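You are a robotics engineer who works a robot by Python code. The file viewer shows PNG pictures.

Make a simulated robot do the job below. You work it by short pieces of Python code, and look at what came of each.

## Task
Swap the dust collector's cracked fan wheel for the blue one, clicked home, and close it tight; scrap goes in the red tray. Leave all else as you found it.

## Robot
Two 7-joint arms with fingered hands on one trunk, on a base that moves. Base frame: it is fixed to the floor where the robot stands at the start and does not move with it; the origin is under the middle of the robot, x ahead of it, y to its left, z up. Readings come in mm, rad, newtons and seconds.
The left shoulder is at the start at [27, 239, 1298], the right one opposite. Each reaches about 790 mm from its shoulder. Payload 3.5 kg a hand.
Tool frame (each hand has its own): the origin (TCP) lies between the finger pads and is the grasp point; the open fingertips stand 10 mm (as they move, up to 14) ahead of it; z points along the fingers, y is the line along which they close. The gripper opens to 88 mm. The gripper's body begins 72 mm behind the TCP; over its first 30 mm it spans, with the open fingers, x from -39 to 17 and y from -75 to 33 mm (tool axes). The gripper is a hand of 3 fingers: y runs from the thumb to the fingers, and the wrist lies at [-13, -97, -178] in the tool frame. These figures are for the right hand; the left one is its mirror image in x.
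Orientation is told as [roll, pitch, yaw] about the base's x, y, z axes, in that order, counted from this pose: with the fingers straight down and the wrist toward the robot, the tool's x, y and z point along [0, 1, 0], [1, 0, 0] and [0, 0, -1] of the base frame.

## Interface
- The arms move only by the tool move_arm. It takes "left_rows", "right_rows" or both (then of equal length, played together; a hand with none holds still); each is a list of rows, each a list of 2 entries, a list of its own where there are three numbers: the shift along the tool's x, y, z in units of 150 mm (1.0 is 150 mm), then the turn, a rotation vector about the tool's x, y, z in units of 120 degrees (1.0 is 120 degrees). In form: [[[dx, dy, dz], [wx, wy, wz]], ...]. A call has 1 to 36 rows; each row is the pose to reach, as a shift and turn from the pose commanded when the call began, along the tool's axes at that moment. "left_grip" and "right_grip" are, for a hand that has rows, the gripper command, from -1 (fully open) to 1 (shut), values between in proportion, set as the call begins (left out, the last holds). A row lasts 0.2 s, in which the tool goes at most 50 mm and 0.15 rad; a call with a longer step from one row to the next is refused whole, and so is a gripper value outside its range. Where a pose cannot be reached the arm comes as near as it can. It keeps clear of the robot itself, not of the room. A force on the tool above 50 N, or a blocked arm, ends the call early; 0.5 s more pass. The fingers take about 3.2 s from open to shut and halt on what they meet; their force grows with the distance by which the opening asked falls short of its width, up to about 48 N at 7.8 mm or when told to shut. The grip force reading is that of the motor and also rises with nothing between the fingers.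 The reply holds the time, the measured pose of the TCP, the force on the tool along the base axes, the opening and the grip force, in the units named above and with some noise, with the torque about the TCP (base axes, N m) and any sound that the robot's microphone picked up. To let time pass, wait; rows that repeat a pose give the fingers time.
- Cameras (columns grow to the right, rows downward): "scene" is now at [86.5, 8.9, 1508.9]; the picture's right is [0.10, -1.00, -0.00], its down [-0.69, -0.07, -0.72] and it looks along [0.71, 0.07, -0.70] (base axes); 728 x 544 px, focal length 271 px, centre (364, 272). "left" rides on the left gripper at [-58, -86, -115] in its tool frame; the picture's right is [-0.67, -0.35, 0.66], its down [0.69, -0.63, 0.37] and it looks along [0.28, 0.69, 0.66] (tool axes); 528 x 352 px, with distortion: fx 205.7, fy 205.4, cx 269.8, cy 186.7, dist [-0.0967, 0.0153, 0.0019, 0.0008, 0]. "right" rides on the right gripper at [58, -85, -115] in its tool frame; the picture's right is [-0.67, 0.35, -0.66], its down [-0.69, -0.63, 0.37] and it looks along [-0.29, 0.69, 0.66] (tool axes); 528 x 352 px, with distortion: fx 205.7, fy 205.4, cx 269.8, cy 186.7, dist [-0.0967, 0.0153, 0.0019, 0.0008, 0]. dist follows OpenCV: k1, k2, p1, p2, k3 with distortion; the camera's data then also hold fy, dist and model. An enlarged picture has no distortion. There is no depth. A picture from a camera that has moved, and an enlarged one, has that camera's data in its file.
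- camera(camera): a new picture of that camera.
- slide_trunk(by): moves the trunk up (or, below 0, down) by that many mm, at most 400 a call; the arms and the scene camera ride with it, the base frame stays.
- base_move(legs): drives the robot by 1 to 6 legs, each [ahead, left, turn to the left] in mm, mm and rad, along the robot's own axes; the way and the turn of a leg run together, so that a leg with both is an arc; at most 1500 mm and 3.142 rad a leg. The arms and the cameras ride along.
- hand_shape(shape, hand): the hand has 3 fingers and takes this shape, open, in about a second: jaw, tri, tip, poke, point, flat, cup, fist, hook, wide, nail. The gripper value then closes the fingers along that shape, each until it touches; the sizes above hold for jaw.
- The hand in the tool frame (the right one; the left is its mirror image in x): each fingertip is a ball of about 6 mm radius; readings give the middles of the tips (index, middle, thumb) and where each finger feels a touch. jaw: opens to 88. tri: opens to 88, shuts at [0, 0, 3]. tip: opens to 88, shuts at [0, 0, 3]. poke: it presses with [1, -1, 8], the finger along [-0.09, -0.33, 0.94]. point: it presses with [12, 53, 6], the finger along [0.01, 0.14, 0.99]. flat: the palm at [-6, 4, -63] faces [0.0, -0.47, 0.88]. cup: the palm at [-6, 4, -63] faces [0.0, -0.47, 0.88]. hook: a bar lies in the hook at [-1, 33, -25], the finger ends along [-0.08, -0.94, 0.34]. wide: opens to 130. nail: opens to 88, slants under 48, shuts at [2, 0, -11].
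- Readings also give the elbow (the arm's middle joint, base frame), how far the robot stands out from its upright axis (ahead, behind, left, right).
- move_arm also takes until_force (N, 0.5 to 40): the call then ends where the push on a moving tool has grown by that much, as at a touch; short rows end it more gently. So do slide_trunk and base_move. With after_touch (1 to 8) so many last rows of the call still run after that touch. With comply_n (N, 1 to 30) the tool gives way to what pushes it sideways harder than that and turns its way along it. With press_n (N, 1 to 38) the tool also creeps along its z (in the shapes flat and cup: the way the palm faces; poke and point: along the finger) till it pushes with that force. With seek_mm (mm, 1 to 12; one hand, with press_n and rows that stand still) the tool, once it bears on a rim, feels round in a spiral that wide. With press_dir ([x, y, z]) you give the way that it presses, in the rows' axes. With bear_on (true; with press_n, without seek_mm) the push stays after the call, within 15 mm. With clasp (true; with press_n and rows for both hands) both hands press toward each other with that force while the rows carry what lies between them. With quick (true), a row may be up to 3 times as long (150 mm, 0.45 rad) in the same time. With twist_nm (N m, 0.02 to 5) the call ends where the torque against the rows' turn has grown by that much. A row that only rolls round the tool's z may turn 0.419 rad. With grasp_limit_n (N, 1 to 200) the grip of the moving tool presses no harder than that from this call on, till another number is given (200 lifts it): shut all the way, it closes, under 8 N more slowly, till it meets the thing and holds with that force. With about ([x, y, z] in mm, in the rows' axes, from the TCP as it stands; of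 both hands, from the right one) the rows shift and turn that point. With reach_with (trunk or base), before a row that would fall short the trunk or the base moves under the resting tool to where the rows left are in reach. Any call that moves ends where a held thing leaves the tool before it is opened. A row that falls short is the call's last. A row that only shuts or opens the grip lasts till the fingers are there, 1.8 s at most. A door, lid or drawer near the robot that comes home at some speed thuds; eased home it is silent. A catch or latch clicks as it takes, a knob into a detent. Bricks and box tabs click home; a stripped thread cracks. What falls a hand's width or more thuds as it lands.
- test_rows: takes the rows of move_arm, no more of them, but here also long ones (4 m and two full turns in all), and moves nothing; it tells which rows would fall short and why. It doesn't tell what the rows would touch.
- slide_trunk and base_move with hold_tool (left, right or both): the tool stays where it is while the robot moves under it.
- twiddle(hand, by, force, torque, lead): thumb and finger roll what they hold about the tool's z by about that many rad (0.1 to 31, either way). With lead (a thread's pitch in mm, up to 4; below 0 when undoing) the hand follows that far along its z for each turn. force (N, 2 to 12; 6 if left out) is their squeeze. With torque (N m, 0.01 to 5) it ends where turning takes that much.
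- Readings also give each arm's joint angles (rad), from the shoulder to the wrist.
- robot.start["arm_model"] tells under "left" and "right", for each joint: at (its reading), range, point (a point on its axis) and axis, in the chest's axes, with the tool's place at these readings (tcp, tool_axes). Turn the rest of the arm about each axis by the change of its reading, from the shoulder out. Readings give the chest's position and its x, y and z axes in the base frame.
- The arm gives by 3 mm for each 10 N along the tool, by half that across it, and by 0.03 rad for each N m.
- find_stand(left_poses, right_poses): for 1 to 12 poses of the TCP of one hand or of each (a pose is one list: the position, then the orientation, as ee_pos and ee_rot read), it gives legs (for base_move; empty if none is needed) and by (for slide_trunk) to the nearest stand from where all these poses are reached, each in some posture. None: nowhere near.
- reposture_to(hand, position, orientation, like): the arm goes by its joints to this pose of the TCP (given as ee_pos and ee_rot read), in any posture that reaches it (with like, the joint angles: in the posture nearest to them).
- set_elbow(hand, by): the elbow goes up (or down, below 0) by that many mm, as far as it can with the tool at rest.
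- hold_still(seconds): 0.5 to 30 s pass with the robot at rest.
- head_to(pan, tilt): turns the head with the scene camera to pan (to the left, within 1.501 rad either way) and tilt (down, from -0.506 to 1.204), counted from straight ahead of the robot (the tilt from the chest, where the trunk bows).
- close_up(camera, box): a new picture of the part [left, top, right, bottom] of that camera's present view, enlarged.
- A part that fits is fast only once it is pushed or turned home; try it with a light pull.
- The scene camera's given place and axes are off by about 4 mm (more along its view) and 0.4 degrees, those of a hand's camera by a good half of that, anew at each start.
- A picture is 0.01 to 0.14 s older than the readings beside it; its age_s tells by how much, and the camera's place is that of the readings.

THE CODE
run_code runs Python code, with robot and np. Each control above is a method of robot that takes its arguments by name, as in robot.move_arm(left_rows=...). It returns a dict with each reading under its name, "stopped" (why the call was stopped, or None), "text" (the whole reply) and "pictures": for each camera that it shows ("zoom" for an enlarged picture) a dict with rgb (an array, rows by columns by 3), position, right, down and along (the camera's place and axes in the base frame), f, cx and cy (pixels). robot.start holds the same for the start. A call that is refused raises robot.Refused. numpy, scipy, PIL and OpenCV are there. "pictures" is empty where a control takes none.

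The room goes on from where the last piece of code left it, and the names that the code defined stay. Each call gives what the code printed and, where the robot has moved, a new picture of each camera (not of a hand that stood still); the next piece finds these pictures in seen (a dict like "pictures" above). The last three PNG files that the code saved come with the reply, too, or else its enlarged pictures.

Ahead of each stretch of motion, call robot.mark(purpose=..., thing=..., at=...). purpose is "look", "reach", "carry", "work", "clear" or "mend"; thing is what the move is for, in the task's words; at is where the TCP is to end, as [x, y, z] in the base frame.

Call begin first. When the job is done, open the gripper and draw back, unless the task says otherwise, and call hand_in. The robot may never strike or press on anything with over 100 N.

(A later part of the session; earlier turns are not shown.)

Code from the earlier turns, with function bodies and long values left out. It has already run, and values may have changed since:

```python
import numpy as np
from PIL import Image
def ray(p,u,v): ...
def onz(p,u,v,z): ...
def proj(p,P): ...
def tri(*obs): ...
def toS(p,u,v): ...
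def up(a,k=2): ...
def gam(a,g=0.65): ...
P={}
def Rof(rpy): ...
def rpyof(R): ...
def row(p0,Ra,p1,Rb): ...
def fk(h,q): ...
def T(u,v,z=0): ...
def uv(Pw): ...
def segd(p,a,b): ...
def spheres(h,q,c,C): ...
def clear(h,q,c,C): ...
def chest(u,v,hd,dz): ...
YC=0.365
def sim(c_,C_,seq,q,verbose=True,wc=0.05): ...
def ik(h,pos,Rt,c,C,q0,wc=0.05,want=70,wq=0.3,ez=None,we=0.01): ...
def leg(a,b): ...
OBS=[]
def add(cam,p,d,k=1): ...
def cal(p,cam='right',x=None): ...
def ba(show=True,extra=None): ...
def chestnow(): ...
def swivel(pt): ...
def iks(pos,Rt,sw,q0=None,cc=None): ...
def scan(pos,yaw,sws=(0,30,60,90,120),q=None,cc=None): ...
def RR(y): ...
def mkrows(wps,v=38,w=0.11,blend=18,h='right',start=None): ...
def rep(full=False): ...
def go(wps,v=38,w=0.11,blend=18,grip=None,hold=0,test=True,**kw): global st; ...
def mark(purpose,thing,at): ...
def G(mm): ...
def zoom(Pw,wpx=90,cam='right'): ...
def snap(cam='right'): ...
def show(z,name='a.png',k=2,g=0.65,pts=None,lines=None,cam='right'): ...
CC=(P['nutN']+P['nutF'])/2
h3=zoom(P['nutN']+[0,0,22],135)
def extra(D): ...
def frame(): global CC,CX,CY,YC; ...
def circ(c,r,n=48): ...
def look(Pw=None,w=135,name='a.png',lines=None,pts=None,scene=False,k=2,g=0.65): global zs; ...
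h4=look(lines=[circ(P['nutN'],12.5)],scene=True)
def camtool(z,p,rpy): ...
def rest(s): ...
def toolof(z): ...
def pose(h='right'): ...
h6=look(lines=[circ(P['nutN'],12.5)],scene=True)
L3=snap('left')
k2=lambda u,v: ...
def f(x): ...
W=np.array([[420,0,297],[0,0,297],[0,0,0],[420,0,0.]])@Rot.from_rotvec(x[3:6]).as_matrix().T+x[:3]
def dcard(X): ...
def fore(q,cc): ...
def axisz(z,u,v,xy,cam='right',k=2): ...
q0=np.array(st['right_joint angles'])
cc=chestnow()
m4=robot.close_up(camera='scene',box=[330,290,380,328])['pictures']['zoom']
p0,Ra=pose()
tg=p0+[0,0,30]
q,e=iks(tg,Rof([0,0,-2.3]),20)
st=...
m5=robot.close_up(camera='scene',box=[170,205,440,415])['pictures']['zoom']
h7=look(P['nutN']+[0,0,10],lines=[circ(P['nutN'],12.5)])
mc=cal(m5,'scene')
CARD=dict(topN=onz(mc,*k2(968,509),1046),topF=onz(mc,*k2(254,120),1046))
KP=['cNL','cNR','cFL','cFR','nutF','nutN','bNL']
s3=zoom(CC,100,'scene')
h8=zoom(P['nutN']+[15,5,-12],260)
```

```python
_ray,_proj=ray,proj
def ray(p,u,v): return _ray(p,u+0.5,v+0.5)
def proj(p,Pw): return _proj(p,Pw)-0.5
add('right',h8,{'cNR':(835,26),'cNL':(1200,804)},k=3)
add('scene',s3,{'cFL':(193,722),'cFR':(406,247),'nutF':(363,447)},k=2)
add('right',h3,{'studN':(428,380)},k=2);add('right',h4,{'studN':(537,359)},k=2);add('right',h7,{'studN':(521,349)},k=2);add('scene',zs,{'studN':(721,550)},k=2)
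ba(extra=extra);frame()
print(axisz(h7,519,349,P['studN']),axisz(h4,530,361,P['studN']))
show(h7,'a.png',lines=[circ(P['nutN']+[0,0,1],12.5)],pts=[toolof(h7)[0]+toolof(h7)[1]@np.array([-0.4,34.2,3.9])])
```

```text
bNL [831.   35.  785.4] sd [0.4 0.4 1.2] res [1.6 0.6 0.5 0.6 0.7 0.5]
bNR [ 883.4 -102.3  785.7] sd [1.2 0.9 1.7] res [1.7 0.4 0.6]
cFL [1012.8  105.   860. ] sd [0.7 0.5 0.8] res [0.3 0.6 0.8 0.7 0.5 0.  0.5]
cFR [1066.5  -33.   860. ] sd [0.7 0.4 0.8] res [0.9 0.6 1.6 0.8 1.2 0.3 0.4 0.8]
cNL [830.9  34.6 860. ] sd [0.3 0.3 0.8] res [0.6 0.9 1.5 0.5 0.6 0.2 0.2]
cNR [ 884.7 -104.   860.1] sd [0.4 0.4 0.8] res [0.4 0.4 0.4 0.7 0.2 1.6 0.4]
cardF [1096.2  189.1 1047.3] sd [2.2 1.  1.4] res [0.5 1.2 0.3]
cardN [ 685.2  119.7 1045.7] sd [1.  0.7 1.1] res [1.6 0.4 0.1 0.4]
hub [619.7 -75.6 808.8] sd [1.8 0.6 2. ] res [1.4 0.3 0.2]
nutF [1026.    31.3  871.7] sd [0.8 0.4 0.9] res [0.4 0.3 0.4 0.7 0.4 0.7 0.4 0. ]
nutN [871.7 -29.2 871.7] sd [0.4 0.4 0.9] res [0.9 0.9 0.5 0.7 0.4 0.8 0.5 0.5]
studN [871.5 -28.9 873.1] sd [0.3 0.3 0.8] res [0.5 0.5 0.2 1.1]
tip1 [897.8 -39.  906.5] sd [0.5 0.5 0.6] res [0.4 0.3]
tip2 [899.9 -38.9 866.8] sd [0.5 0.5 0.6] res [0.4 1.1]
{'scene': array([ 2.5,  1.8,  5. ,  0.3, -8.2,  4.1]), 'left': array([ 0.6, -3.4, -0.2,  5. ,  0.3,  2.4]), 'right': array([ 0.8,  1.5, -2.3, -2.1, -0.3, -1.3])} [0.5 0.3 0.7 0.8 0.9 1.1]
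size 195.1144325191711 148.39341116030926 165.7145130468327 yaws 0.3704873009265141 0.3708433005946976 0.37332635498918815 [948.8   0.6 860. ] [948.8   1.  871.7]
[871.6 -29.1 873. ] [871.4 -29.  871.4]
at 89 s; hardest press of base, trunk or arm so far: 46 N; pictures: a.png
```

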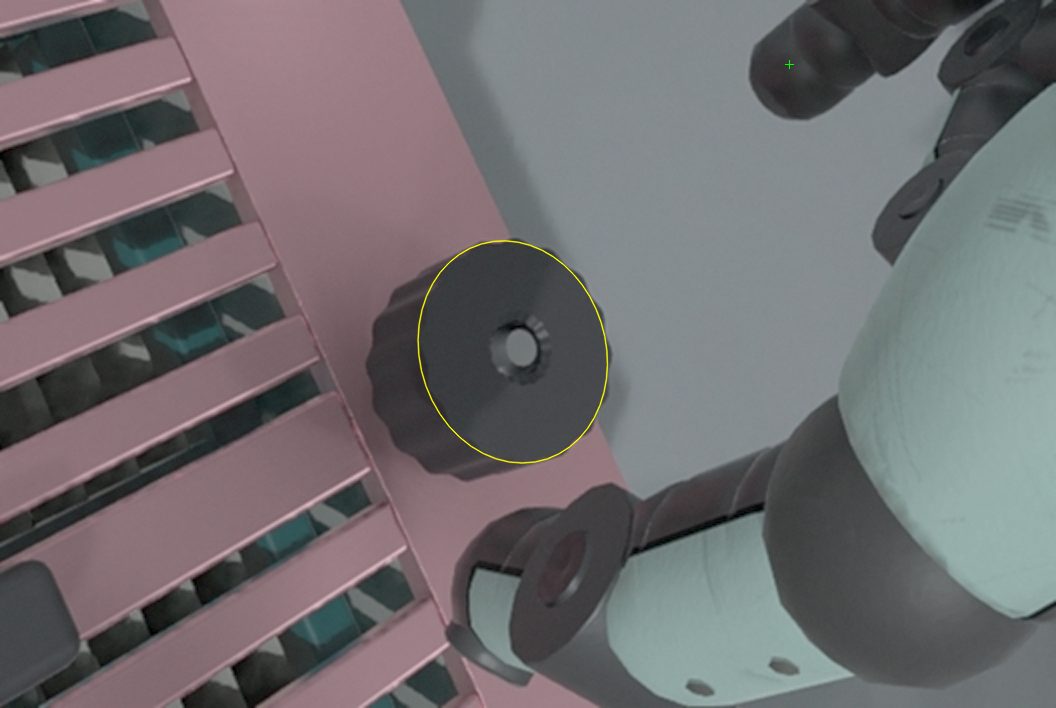

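```python
def table(pos,yaws,sws=(0,15,30,45,60,75,90)):
    cc=chestnow();print(uv(pos),sws)
    for y in yaws:
        q=np.array([0.1,0.6,0.3,1.5,0.8,-1.5,-y*1.0]);o=[]
        for sw in sws:
            q,e=iks(np.array(pos,float),Rof([0,0,y]),sw,q,cc);c1,c2=clear('right',q,*cc);o.append('%4d%s(%4.1f %4.1f %4.1f)'%(c1,'!' if e>1 else ' ',*q[4:]))
        print('%5.2f'%y,' '.join(o),'wall',round(c2),'q4',round(q[3],2))
table(np.r_[P['nutN'][:2],871],np.arange(-2.0,1.3,0.4))
table(np.r_[P['nutF'][:2],871],np.arange(-1.6,1.3,0.4))
table(np.r_[CC[:2],870],[YC-np.pi/2]);table(np.r_[CC[:2],848],[YC-np.pi/2]);table(np.r_[CC[:2],825],[-1.2,-0.8,-0.4,0])
```

```text
[488.9 359.9 871. ] (0, 15, 30, 45, 60, 75, 90)
-2.00   29 ( 0.0 -2.0  2.0)   54 ( 0.3 -2.1  2.3)   78 ( 0.6 -2.2  2.5)   97 ( 0.8 -2.2  2.6)  108 ( 1.0 -2.2  2.8)  108 ( 1.2 -2.1  2.9)  108 ( 1.3 -1.9  2.9) wall 114 q4 1.35
-1.60   41 (-0.0 -1.7  1.5)   63 ( 0.2 -1.8  1.7)   84 ( 0.4 -1.9  1.9)  100 ( 0.6 -1.9  2.1)  103 ( 0.8 -1.9  2.3)  103 ( 0.9 -1.8  2.4)  103 ( 1.1 -1.7  2.6) wall 106 q4 1.51
-1.20   59 ( 0.1 -1.5  1.0)   81 ( 0.3 -1.6  1.2)  100 ( 0.4 -1.6  1.4)  113 ( 0.5 -1.6  1.6)  113 ( 0.6 -1.6  1.8)  113 ( 0.7 -1.5  2.0)  113 ( 0.8 -1.4  2.1) wall 106 q4 1.61
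-0.80   82 ( 0.4 -1.4  0.4)  106 ( 0.5 -1.4  0.6)  124 ( 0.5 -1.4  0.8)  137 ( 0.6 -1.3  1.0)  138 ( 0.7 -1.2  1.2)  138 ( 0.7 -1.2  1.4)  138 ( 0.7 -1.1  1.6) wall 114 q4 1.62
-0.40  103 ( 0.7 -1.5 -0.1)  130 ( 0.8 -1.4  0.1)  151 ( 0.9 -1.3  0.3)  153 ( 0.9 -1.2  0.4)  153 ( 0.9 -1.0  0.6)  153 ( 0.9 -0.9  0.7)  153 ( 0.9 -0.7  0.9) wall 128 q4 1.56
-0.00  116 ( 1.0 -1.6 -0.4)  147 ( 1.1 -1.5 -0.3)  172 ( 1.2 -1.4 -0.3)  179 ( 1.3 -1.2 -0.2)  179 ( 1.4 -1.0 -0.1)  179 ( 1.4 -0.8 -0.1)  179 ( 1.5 -0.6 -0.1) wall 126 q4 1.42
 0.40  110 ( 1.2 -1.9 -0.7)  148 ( 1.4 -1.7 -0.7)  180 ( 1.5 -1.6 -0.6)  202 ( 1.6 -1.4 -0.6)  204 ( 1.7 -1.2 -0.7)  204 ( 1.9 -1.0 -0.7)  204 ( 2.1 -0.8 -0.8) wall 88 q4 1.23
 0.80  106 ( 1.4 -2.1 -1.0)  136 ( 1.5 -2.0 -1.0)  165 ( 1.7 -1.8 -1.0)  187 ( 1.8 -1.7 -1.0)  189 ( 2.0 -1.5 -1.0)  189 ( 2.2 -1.4 -1.1)  189 ( 2.4 -1.2 -1.2) wall 55 q4 0.98
 1.20  114 ( 1.4 -2.3 -1.3)  131 ( 1.6 -2.2 -1.3)  148 ( 1.8 -2.1 -1.3)  164 ( 1.9 -1.9 -1.3)  178 ( 2.1 -1.8 -1.4)  178 ( 2.3 -1.7 -1.4)  178 ( 2.5 -1.6 -1.5) wall 33 q4 0.65
[651.1 325.8 871. ] (0, 15, 30, 45, 60, 75, 90)
-1.60    0 (-0.1 -1.6  1.8)   10 ( 0.1 -1.7  2.0)   28 ( 0.3 -1.7  2.1)   46 ( 0.6 -1.7  2.2)   46 ( 0.8 -1.7  2.3)   46 ( 1.0 -1.7  2.4)   46 ( 1.2 -1.6  2.4) wall 140 q4 0.82
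-1.20  -14 (-0.1 -1.4  1.3)   10 ( 0.1 -1.5  1.5)   35 ( 0.3 -1.5  1.6)   57 ( 0.5 -1.5  1.8)   57 ( 0.7 -1.5  1.9)   57 ( 0.8 -1.5  2.0)   57 ( 1.0 -1.4  2.1) wall 140 q4 1.07
-0.80    3 ( 0.1 -1.3  0.8)   28 ( 0.3 -1.3  0.9)   52 ( 0.4 -1.3  1.1)   75 ( 0.5 -1.3  1.3)   81 ( 0.7 -1.2  1.4)   81 ( 0.8 -1.2  1.5)   81 ( 0.9 -1.1  1.7) wall 148 q4 1.18
-0.40   22 ( 0.4 -1.2  0.2)   49 ( 0.5 -1.2  0.3)   73 ( 0.7 -1.1  0.5)   95 ( 0.7 -1.1  0.6)  101 ( 0.8 -1.0  0.8)  101 ( 0.9 -0.9  0.9)  101 ( 0.9 -0.8  1.1) wall 162 q4 1.17
-0.00   39 ( 0.8 -1.3 -0.3)   66 ( 0.9 -1.2 -0.2)   91 ( 1.0 -1.1 -0.1)  112 ( 1.1 -1.0 -0.0)  126 ( 1.2 -0.9  0.0)  126 ( 1.4 -0.7  0.1)  126 ( 1.5 -0.6  0.1) wall 160 q4 1.05
 0.40   49 ( 1.0 -1.4 -0.8)   70 ( 1.2 -1.4 -0.7)   91 ( 1.4 -1.3 -0.7)  111 ( 1.5 -1.1 -0.7)  131 ( 1.7 -1.0 -0.7)  148 ( 1.9 -0.9 -0.7)  152 ( 2.2 -0.8 -0.8) wall 122 q4 0.78
 0.80  110!( 1.2 -1.4 -1.3)  110!( 1.4 -1.4 -1.3)  110!( 2.1 -1.3 -1.3)  110!( 2.1 -1.3 -1.3)  110!( 2.1 -1.3 -1.3)  110!( 2.1 -1.3 -1.3)  110!( 2.1 -1.3 -1.3) wall 97 q4 0.2
 1.20  113!( 1.2 -1.6 -1.5)  113!( 1.4 -1.6 -1.5)  113!( 2.1 -1.5 -1.5)  113!( 2.1 -1.5 -1.5)  113!( 2.1 -1.5 -1.5)  113!( 2.1 -1.5 -1.5)  113!( 2.1 -1.5 -1.5) wall 100 q4 0.2
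[569.9 343.3 870. ] (0, 15, 30, 45, 60, 75, 90)
-1.20   17 ( 0.0 -1.5  1.2)   43 ( 0.2 -1.6  1.4)   65 ( 0.4 -1.6  1.5)   84 ( 0.5 -1.6  1.7)   85 ( 0.7 -1.6  1.9)   85 ( 0.8 -1.5  2.0)   85 ( 0.9 -1.4  2.2) wall 123 q4 1.4
[569.9 343.3 848. ] (0, 15, 30, 45, 60, 75, 90)
-1.20   20 (-0.0 -1.4  1.2)   43 ( 0.1 -1.5  1.4)   63 ( 0.3 -1.5  1.5)   80 ( 0.5 -1.5  1.7)   87 ( 0.6 -1.5  1.9)   87 ( 0.7 -1.5  2.0)   87 ( 0.9 -1.4  2.2) wall 123 q4 1.32
[569.9 343.3 825. ] (0, 15, 30, 45, 60, 75, 90)
-1.20   23 (-0.1 -1.3  1.2)   43 ( 0.1 -1.4  1.3)   62 ( 0.3 -1.4  1.5)   78 ( 0.4 -1.4  1.7)   91 ( 0.6 -1.4  1.9)   92 ( 0.7 -1.4  2.0)   92 ( 0.8 -1.3  2.1) wall 123 q4 1.24
-0.80   44 ( 0.2 -1.2  0.6)   66 ( 0.3 -1.2  0.8)   84 ( 0.4 -1.2  1.0)   99 ( 0.5 -1.2  1.1)  110 ( 0.6 -1.1  1.3)  115 ( 0.6 -1.1  1.5)  115 ( 0.7 -1.0  1.7) wall 131 q4 1.3
-0.40   65 ( 0.5 -1.2 -0.0)   87 ( 0.6 -1.1  0.1)  107 ( 0.7 -1.0  0.3)  122 ( 0.7 -1.0  0.5)  132 ( 0.8 -0.9  0.6)  132 ( 0.8 -0.8  0.8)  132 ( 0.8 -0.7  1.0) wall 145 q4 1.26
 0.00   77 ( 0.8 -1.3 -0.5)  102 ( 1.0 -1.2 -0.4)  124 ( 1.1 -1.1 -0.3)  141 ( 1.2 -1.0 -0.2)  156 ( 1.3 -0.8 -0.2)  157 ( 1.4 -0.7 -0.1)  157 ( 1.5 -0.5 -0.1) wall 143 q4 1.12
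at 89 s; hardest press of base, trunk or arm so far: 46 N; pictures: none, as the robot has not moved
```

```python
SN=(P['studN']+P['nutN'])[:2]/2;SF=P['nutF'][:2].copy()
ZERO=[[0,0,0],[0,0,0]]
def rep(full=False):
    p,R=pose();q=np.array(st['right_joint angles']);cc=chestnow();X,r,_,_,pt=spheres('right',q,*cc)
    print('t',st['time'],'stop',st['stopped'],'pos',p,'rot',rpyof(R).round(3).tolist(),'F',st['right_contact_force'],'T',st['right_wrist_torque'],'gap',st['right_finger_gap'],'gf',st['right_gripper_force'],'sw',round(swivel(pt)),'clear',np.array(clear('right',q,*cc)).round(0),'tips',st['right_fingertips'] if st['right_shape'] in('jaw','tri') else st['right_fingertips'][::2])
    if full: print('   q',q.round(2).tolist(),'elbow',uv(np.array(st['right_elbow'])),'uv',uv(p),'chest z',st['chest position'][2])
    known=set(robot.start.keys())|{'left_mean force',"right joints allow a turn about the tool's z of",'stops so far','hardest press of base, trunk or arm so far'}
    for l in st['text'].split('\n'):
        if l.split(':')[0] not in known: print('   >',l)
def grip(g,lim=None,n=1,quiet=False,**kw):
    global st
    if lim: kw['grasp_limit_n']=lim
    st=robot.move_arm(right_rows=[ZERO]*n,right_grip=g,**kw)
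    if not quiet: rep()
def prof(L,v):
    for N in range(1,37):
        pr=np.minimum(1,np.minimum(np.arange(N)+0.7,np.arange(N)[::-1]+0.5)/2.0)
        if pr.sum()*v>=L: break
    return np.cumsum(pr)/pr.sum()
def roll(yaw,shift=(0,0,0),w=0.25,hold=0,quiet=False,**kw):
    global st
    p,R=pose();d=-(yaw-rpyof(R)[2]);s=R.T@np.array(shift,float)
    rows=[[list(map(float,s*t/150)),[0,0,float(d*t/np.radians(120))]] for t in prof(abs(d),w)]
    st=robot.move_arm(right_rows=rows+[rows[-1]]*hold,**kw)
    if not quiet: rep()
tN=np.r_[SN,871.0]
mark('reach','near thumb nut',tN)
go([(tN+[0,0,12],-1.75),(tN,-1.7)],v=12,w=0.14,blend=4,grip=G(44))
mark('work','near thumb nut',tN)
grip(1,lim=10)
h9=look(lines=[circ(np.r_[SN,873],12.5)])
roll(0.6,(0,0,1.0),w=0.2,hold=2)
h10=look(lines=[circ(np.r_[SN,873],12.5)],name='b.png')
```

```text
t 90.8 stop None pos [873.8 -29.  870.9] rot [0.001, 0.005, -1.706] F [0.1, 0.0, -0.8] T [0.02, 0.01, -0.01] gap 42.8 gf 0.1 sw 38 clear [ 92. 108.] tips [[-0.1, 28.0, 3.2], [-0.4, -28.7, 2.3]]
t 92.7 stop None pos [872.2 -29.2 870.2] rot [-0.001, 0.005, -1.708] F [-1.5, -1.4, 0.1] T [0.01, -0.04, 0.0] gap 20.9 gf 9.8 sw 38 clear [ 95. 105.] tips [[0.2, 16.2, 3.3], [-0.1, -15.8, 1.6]]
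   > right_mean force: [0.32, -0.34, -0.01]
   > right_touch: [[0.3, 12.6, 2.7], -, [-0.4, -12.2, 2.6]]
t 96.1 stop None pos [872.1 -29.8 871.6] rot [-0.002, -0.004, 0.606] F [0.0, -1.5, -0.3] T [-0.01, 0.04, 0.0] gap 20.0 gf 10.0 sw 86 clear [198.  69.] tips [[-0.1, 14.7, 2.7], [-0.1, -15.8, 1.6]]
   > right_mean force: [-0.08, -2.14, 0.36]
   > right_touch: [[-0.1, 11.5, 3.1], -, [1.2, -11.3, 2.5]]
at 96 s; hardest press of base, trunk or arm so far: 46 N; pictures: scene, right, a.png, b.png
```

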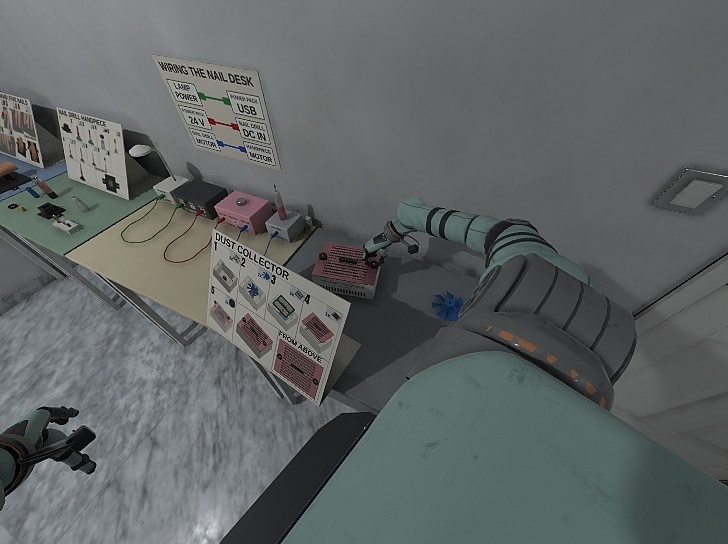

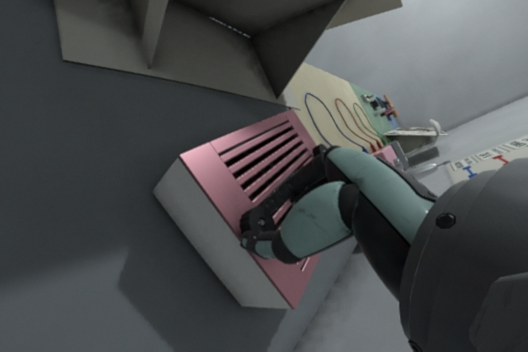

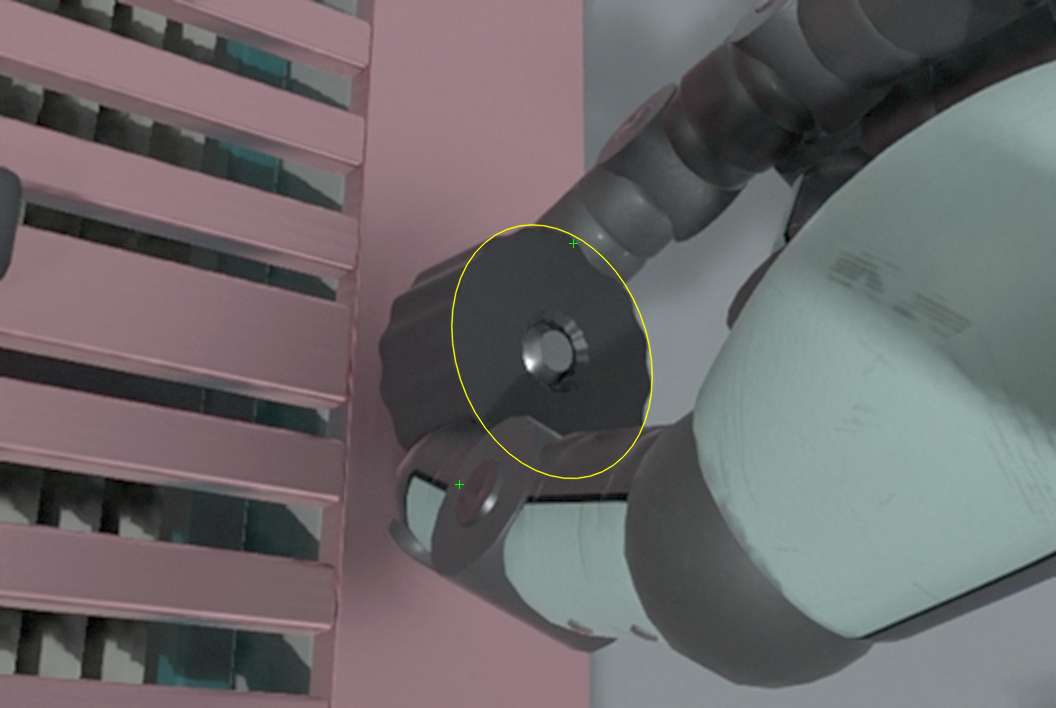

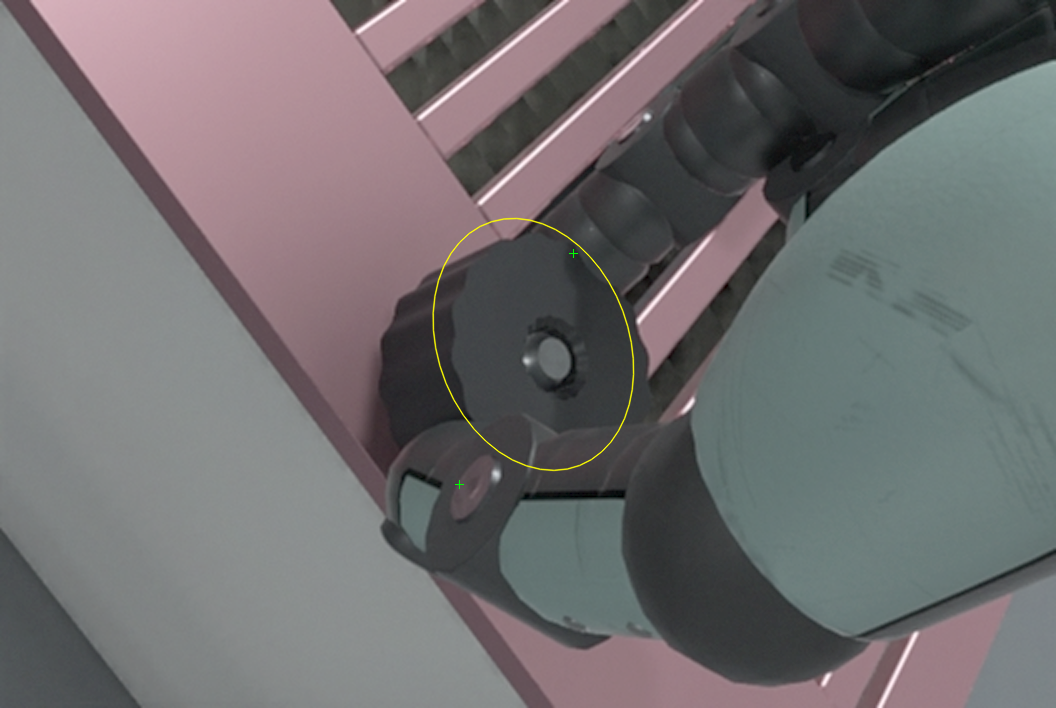

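```python
add('right',h9,{'studN':(557,351)},k=2);add('right',h10,{'studN':(554,358)},k=2)
h11=zoom(CC+[-60,0,0],340);show(h11,'c.png',k=3,pts=[P[k] for k in KP])
def safe(minc=25):
    c=clear('right',np.array(st['right_joint angles']),*chestnow())
    if st['stopped'] or min(c)<minc or 'leant' in st['text']: rep(True);raise RuntimeError('check')
def back(xy,z,yaw,op=42):
    grip(G(op),quiet=True);safe()
    p,R=pose();roll(yaw,np.r_[xy,z]-p,w=0.3,quiet=True);safe()
mark('work','near thumb nut',np.r_[SN,874])
back(SN,871.3,-1.7);rep()
grip(1,lim=10,quiet=True)
roll(0.7,(0,0,2.8),w=0.25,hold=2)
h12=look(lines=[circ(np.r_[SN,873],12.5)],name='b.png')
```

```text
t 100.1 stop None pos [872.9 -28.5 870.3] rot [0.006, 0.002, -1.703] F [0.4, 0.1, 0.3] T [0.03, 0.0, -0.02] gap 41.6 gf 0.1 sw 45 clear [101. 106.] tips [[-0.2, 26.7, 3.0], [-0.1, -28.4, 3.5]]
t 105.4 stop None pos [872.6 -28.4 873.1] rot [0.003, -0.008, 0.7] F [0.5, 0.2, -3.7] T [0.03, 0.0, -0.01] gap 18.8 gf 5.1 sw 87 clear [195.  60.] tips [[-0.3, 16.1, 4.5], [0.4, -17.1, 3.2]]
   > right_mean force: [0.28, -0.23, -1.89]
   > right_touch: [[0.9, 12.0, 4.1], -, [0.2, -11.5, 3.7]]
at 105 s; hardest press of base, trunk or arm so far: 46 N; pictures: scene, right, c.png, b.png
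```

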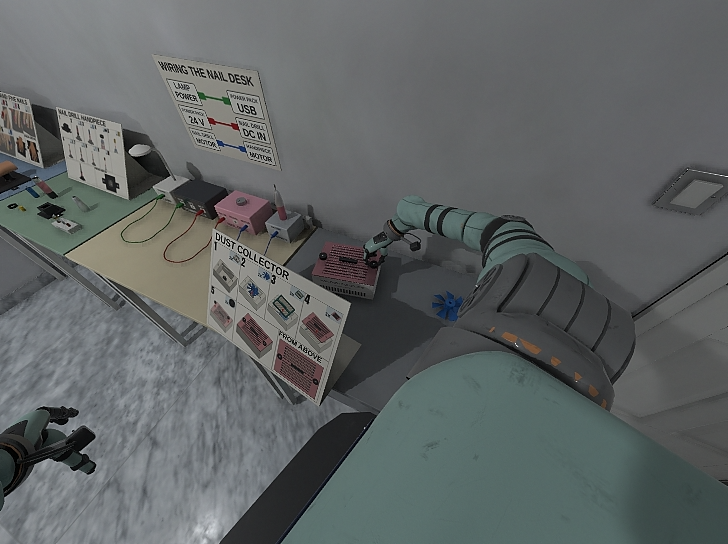

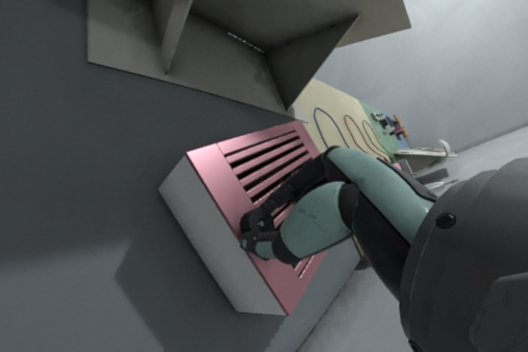

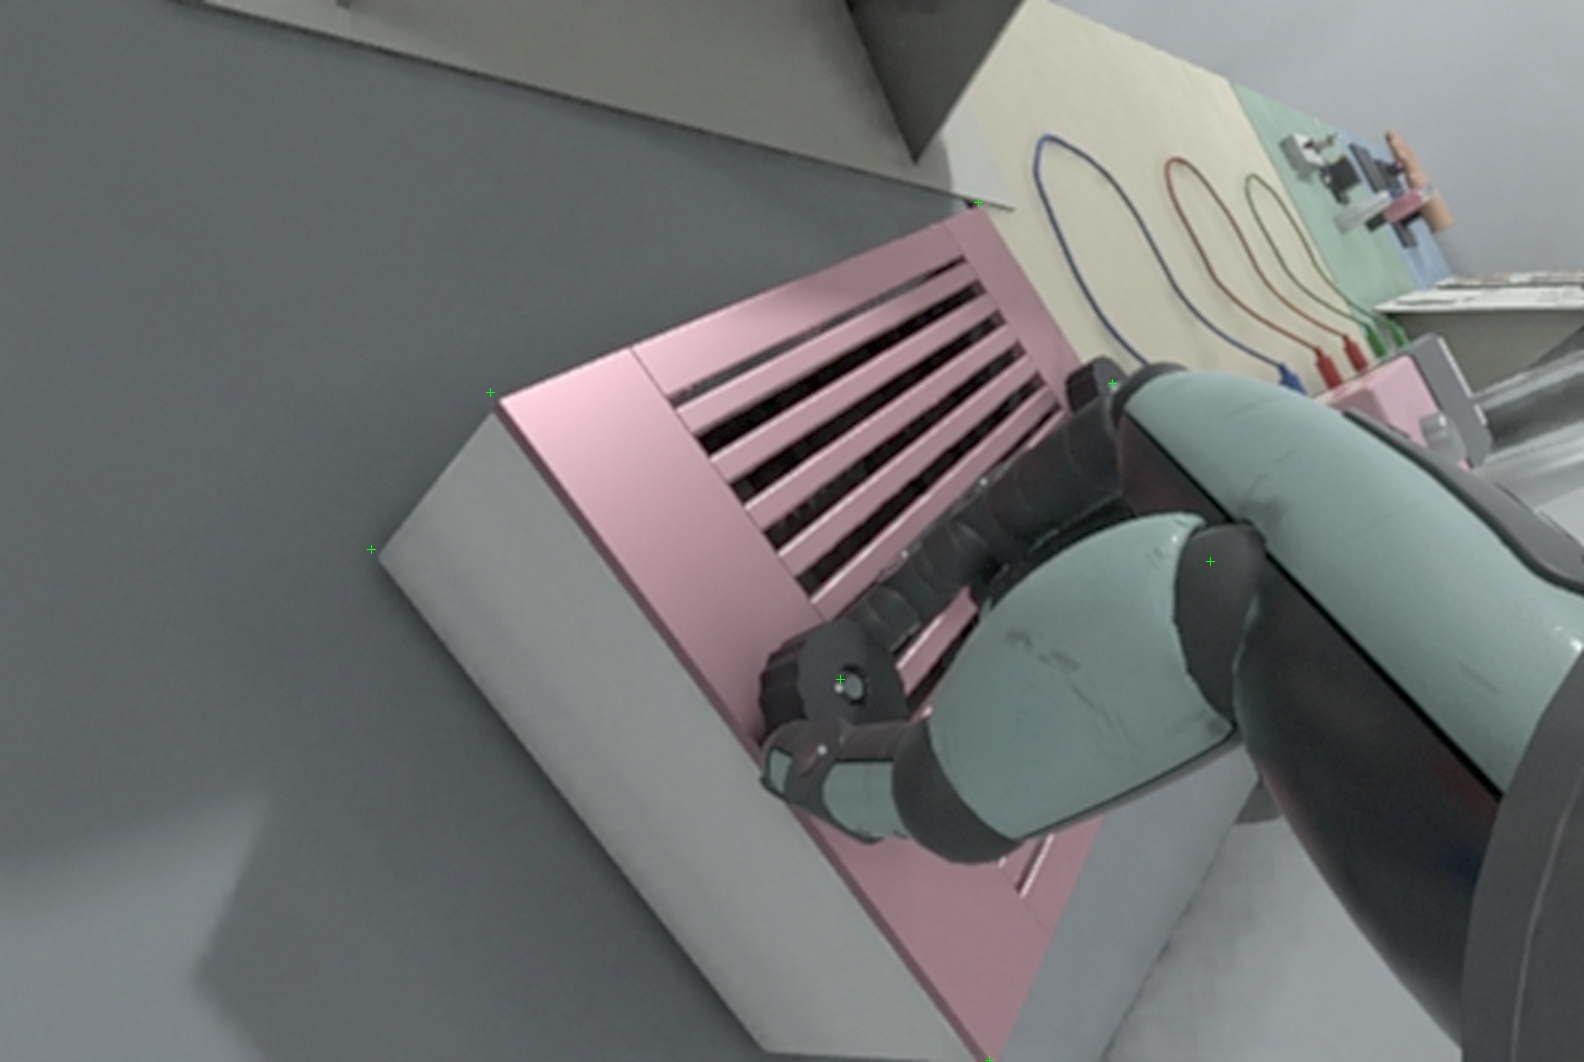

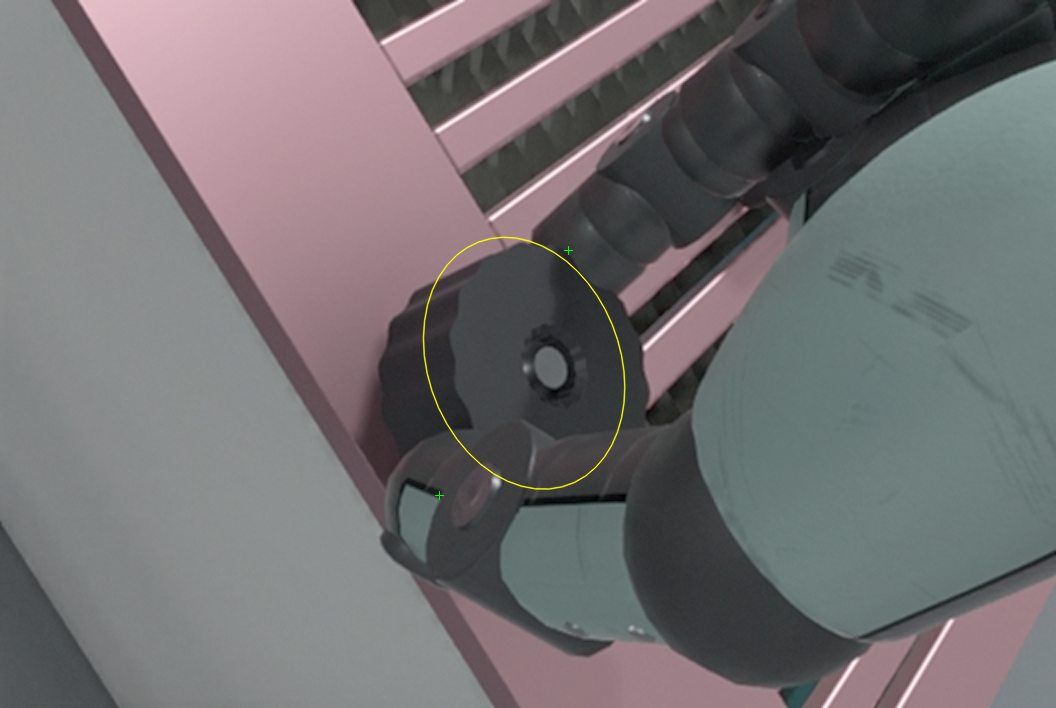

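```python
snap('scene');s4=zoom(CC-[0,0,15],100,'scene');show(s4,'b.png',cam='scene',pts=[P[k] for k in KP])
```

```text
at 105 s; hardest press of base, trunk or arm so far: 46 N; pictures: b.png
```

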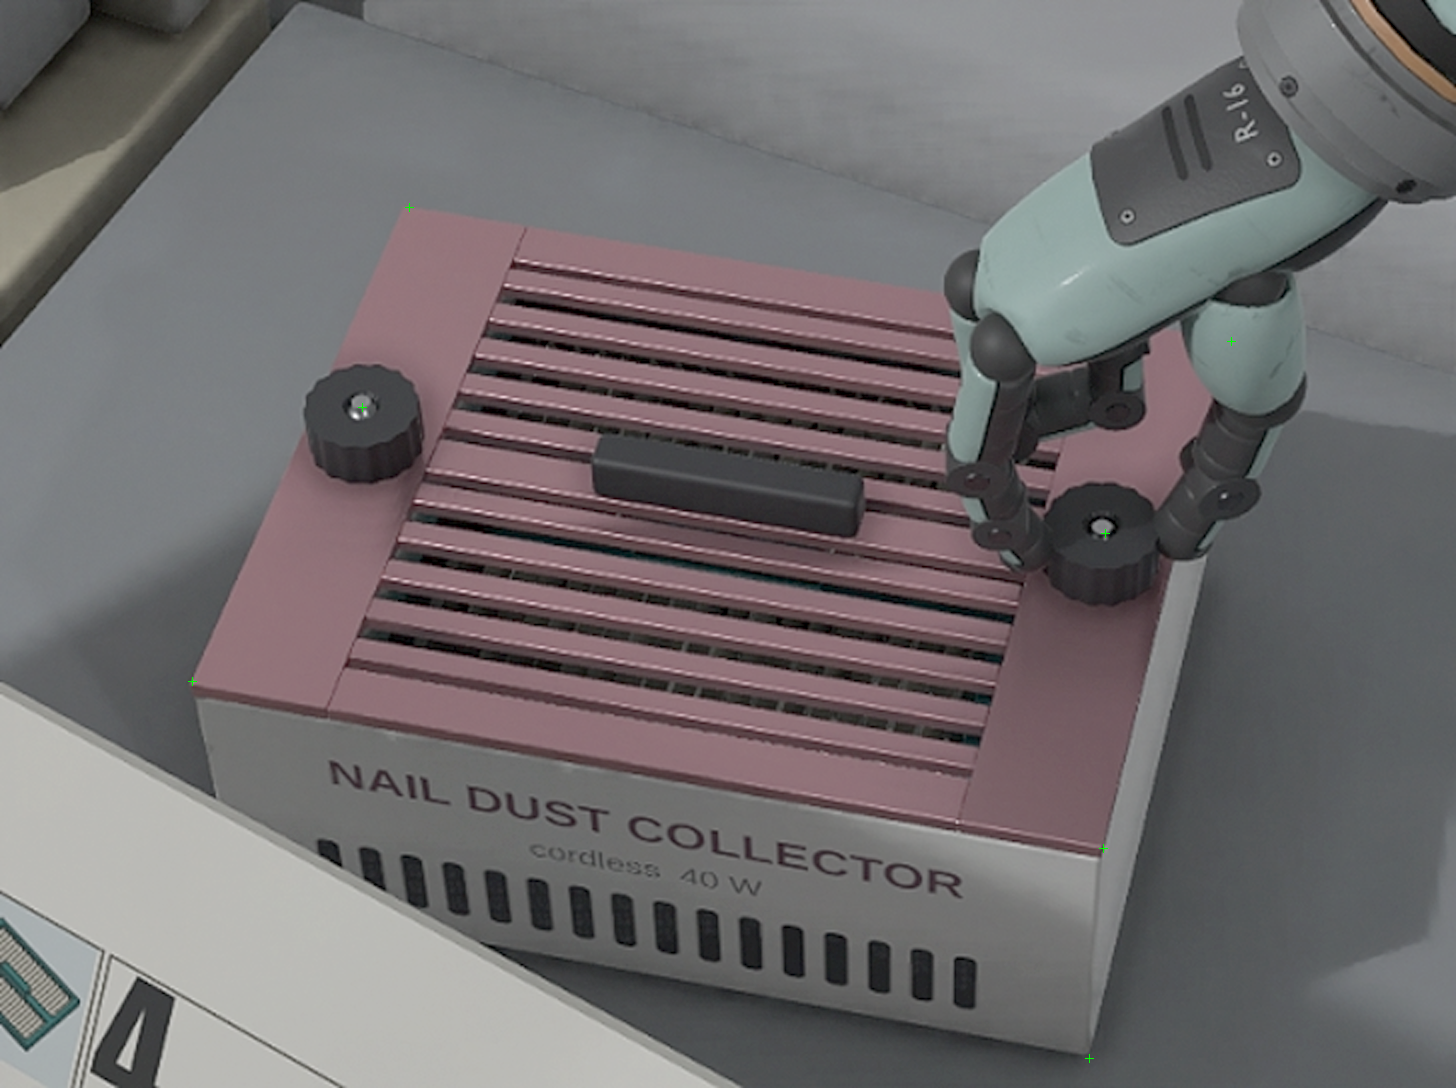

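```python
add('right',h11,{'cNL':(501,400),'cFL':(981,207),'bNL':(379,556),'bNR':(765,1049)},k=3)
add('right',h12,{'studN':(551,368)},k=2)
add('scene',s4,{'cNL':(1103,848),'cFL':(193,683),'cFR':(406,207),'bNL':(1088,1054),'studN':(1102,526),'studF':(362,402)},k=2)
ba(extra=extra);frame()
for cam,p,n,u,v in OBS:
    if cam=='right' and n in('studN','cNL'):
        print(n,round(rpyof(toolof(p)[1])[2],2),toolof(p)[0],onz(cal(p),u,v,P[n][2])-P[n])
```

```text
bNL [832.4  34.9 784.4] sd [0.3 0.3 1. ] res [1.3 1.1 0.5 0.7 0.6 0.9 0.8 0.8]
bNR [ 885.5 -103.3  785. ] sd [1.  0.7 1.7] res [0.9 0.2 1.5 0.5]
cFL [1013.6  104.7  859.9] sd [0.6 0.4 0.7] res [0.2 0.5 0.8 0.6 0.5 0.3 0.7 0.8 0.6]
cFR [1067.3  -33.   859.9] sd [0.7 0.4 0.7] res [1.  0.5 1.5 0.9 1.1 0.2 0.5 0.6 0.5]
cNL [831.9  34.4 859.9] sd [0.2 0.3 0.7] res [0.6 1.1 1.6 0.2 0.9 0.7 1.4 0.9 0.5]
cNR [ 885.1 -104.3  859.9] sd [0.4 0.4 0.7] res [0.2 0.7 0.5 0.7 0.8 1.7 0.9]
cardF [1097.2  189.3 1047.2] sd [2.1 1.  1.4] res [0.5 1.1 0.2]
cardN [ 685.7  120.  1045.7] sd [1.  0.7 1.1] res [1.6 0.4 0.1 0.4]
hub [619.8 -75.6 809.1] sd [1.8 0.6 2. ] res [1.3 0.3 0.2]
nutF [1026.9   31.3  871.4] sd [0.8 0.4 0.9] res [0.2 0.5 0.5 0.7 0.6 0.7 0.5 0.2]
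nutN [872.6 -29.  871.4] sd [0.4 0.4 0.9] res [1.  0.8 0.9 0.5 0.5 0.7 0.5 0.6]
studN [872.5 -29.3 873.3] sd [0.2 0.2 0.7] res [0.8 1.3 0.9 0.7 0.2 1.  1.  0.4]
tip1 [898.3 -38.5 906.5] sd [0.5 0.5 0.6] res [0.2 0.6]
tip2 [900.4 -38.5 866.8] sd [0.5 0.5 0.6] res [0.2 1.3]
{'scene': array([ 1.1,  1.8,  4.2,  0.4, -7. ,  4.3]), 'left': array([ 0.3, -3.4, -0.2,  5.2,  0.8,  2.1]), 'right': array([ 0.2,  0.7, -1.5, -2.5,  1. , -1.2])} [0.5 0.3 0.6 0.7 0.9 1.1]
size 195.21948752486267 148.19268221858331 165.61734052643737 yaws 0.3712206191983928 0.36894852137024353 0.37267992263434857 [949.5   0.5 859.9] [949.7   1.1 871.4]
cNL 0.0 [ 384.9 -188.7 1036.7] [-2.3 -0.4  0. ]
cNL -0.3 [ 798.7   19.4 1072. ] [-0.1 -0.2  0. ]
cNL -0.3 [870.  -29.1 909.1] [0.6 0.7 0. ]
cNL -0.3 [871.8 -29.2 869.4] [-0.3  0.7  0. ]
cNL -2.3 [871.5 -29.6 904.7] [-1.3 -0.9  0. ]
studN -0.3 [870.  -29.1 909.1] [0.3 0.7 0. ]
studN -0.3 [872.  -29.1 869.4] [-0.9  1.5  0. ]
studN -2.3 [871.5 -29.6 904.7] [-0.9 -0.6  0. ]
studN -1.71 [872.2 -29.2 870.2] [-0.2  0.1  0. ]
studN 0.61 [872.1 -29.8 871.6] [ 0.  -0.9  0. ]
cNL 0.61 [872.1 -29.8 871.6] [ 0.6 -0.6  0. ]
studN 0.7 [872.6 -28.4 873.1] [ 1.3 -0.2  0. ]
at 105 s; hardest press of base, trunk or arm so far: 46 N; pictures: none, as the robot has not moved
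```

```python
SN=P['studN'][:2].copy();SF=P['nutF'][:2].copy()
def undo(xy,z,y0,y1,n,pitch=1.5,pull=2.4,lim=10):
    for i in range(n):
        back(xy,z,y0)
        grip(1,lim=lim,quiet=True);safe()
        rise=pitch*(y1-y0)/6.283
        z0=pose()[0][2]
        roll(y1,(0,0,rise+pull),w=0.25,hold=2,quiet=True);safe()
        z+=rise;F=st['right_mean force']
        print(i,'z0',round(z0,1),'next z',round(z,1),'mean F',F,'pos',pose()[0],'gf',st['right_gripper_force'],[l for l in st['text'].split('\n') if 'sound' in l or 'heard' in l])
        if F[2]>-0.9: break
    rep(True);return z
mark('work','near thumb nut',np.r_[SN,877])
zc=undo(SN,872.2,-1.7,0.7,4)
h13=look(lines=[circ(np.r_[SN,873],12.5)],name='b.png',scene=True)
```

```text
0 z0 873.6 next z 872.8 mean F [2.33, 2.92, -2.23] pos [873.3 -29.7 873.9] gf 9.6 []
1 z0 875.0 next z 873.3 mean F [3.57, 0.17, 3.34] pos [873.5 -30.9 881.1] gf 10.5 []
t 125.1 stop None pos [873.5 -30.9 881.1] rot [0.003, -0.011, 0.696] F [3.1, -0.6, 2.2] T [0.01, -0.03, -0.02] gap 15.5 gf 10.5 sw 88 clear [200.  59.] tips [[-0.1, 11.8, 3.3], [0.8, -11.1, 0.5]]
   q [0.24, 1.14, -0.44, 1.07, 2.3, -1.14, -1.09] elbow [ 198.4  262.8 1168.2] uv [490.4 361.9 881.1] chest z 1294.4
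   > right_mean force: [3.57, 0.17, 3.34]
   > right_touch: [[0.0, 11.8, 9.4], -, [0.1, -11.0, 8.3]]
at 125 s; hardest press of base, trunk or arm so far: 46 N; pictures: scene, right, b.png, s.png
```

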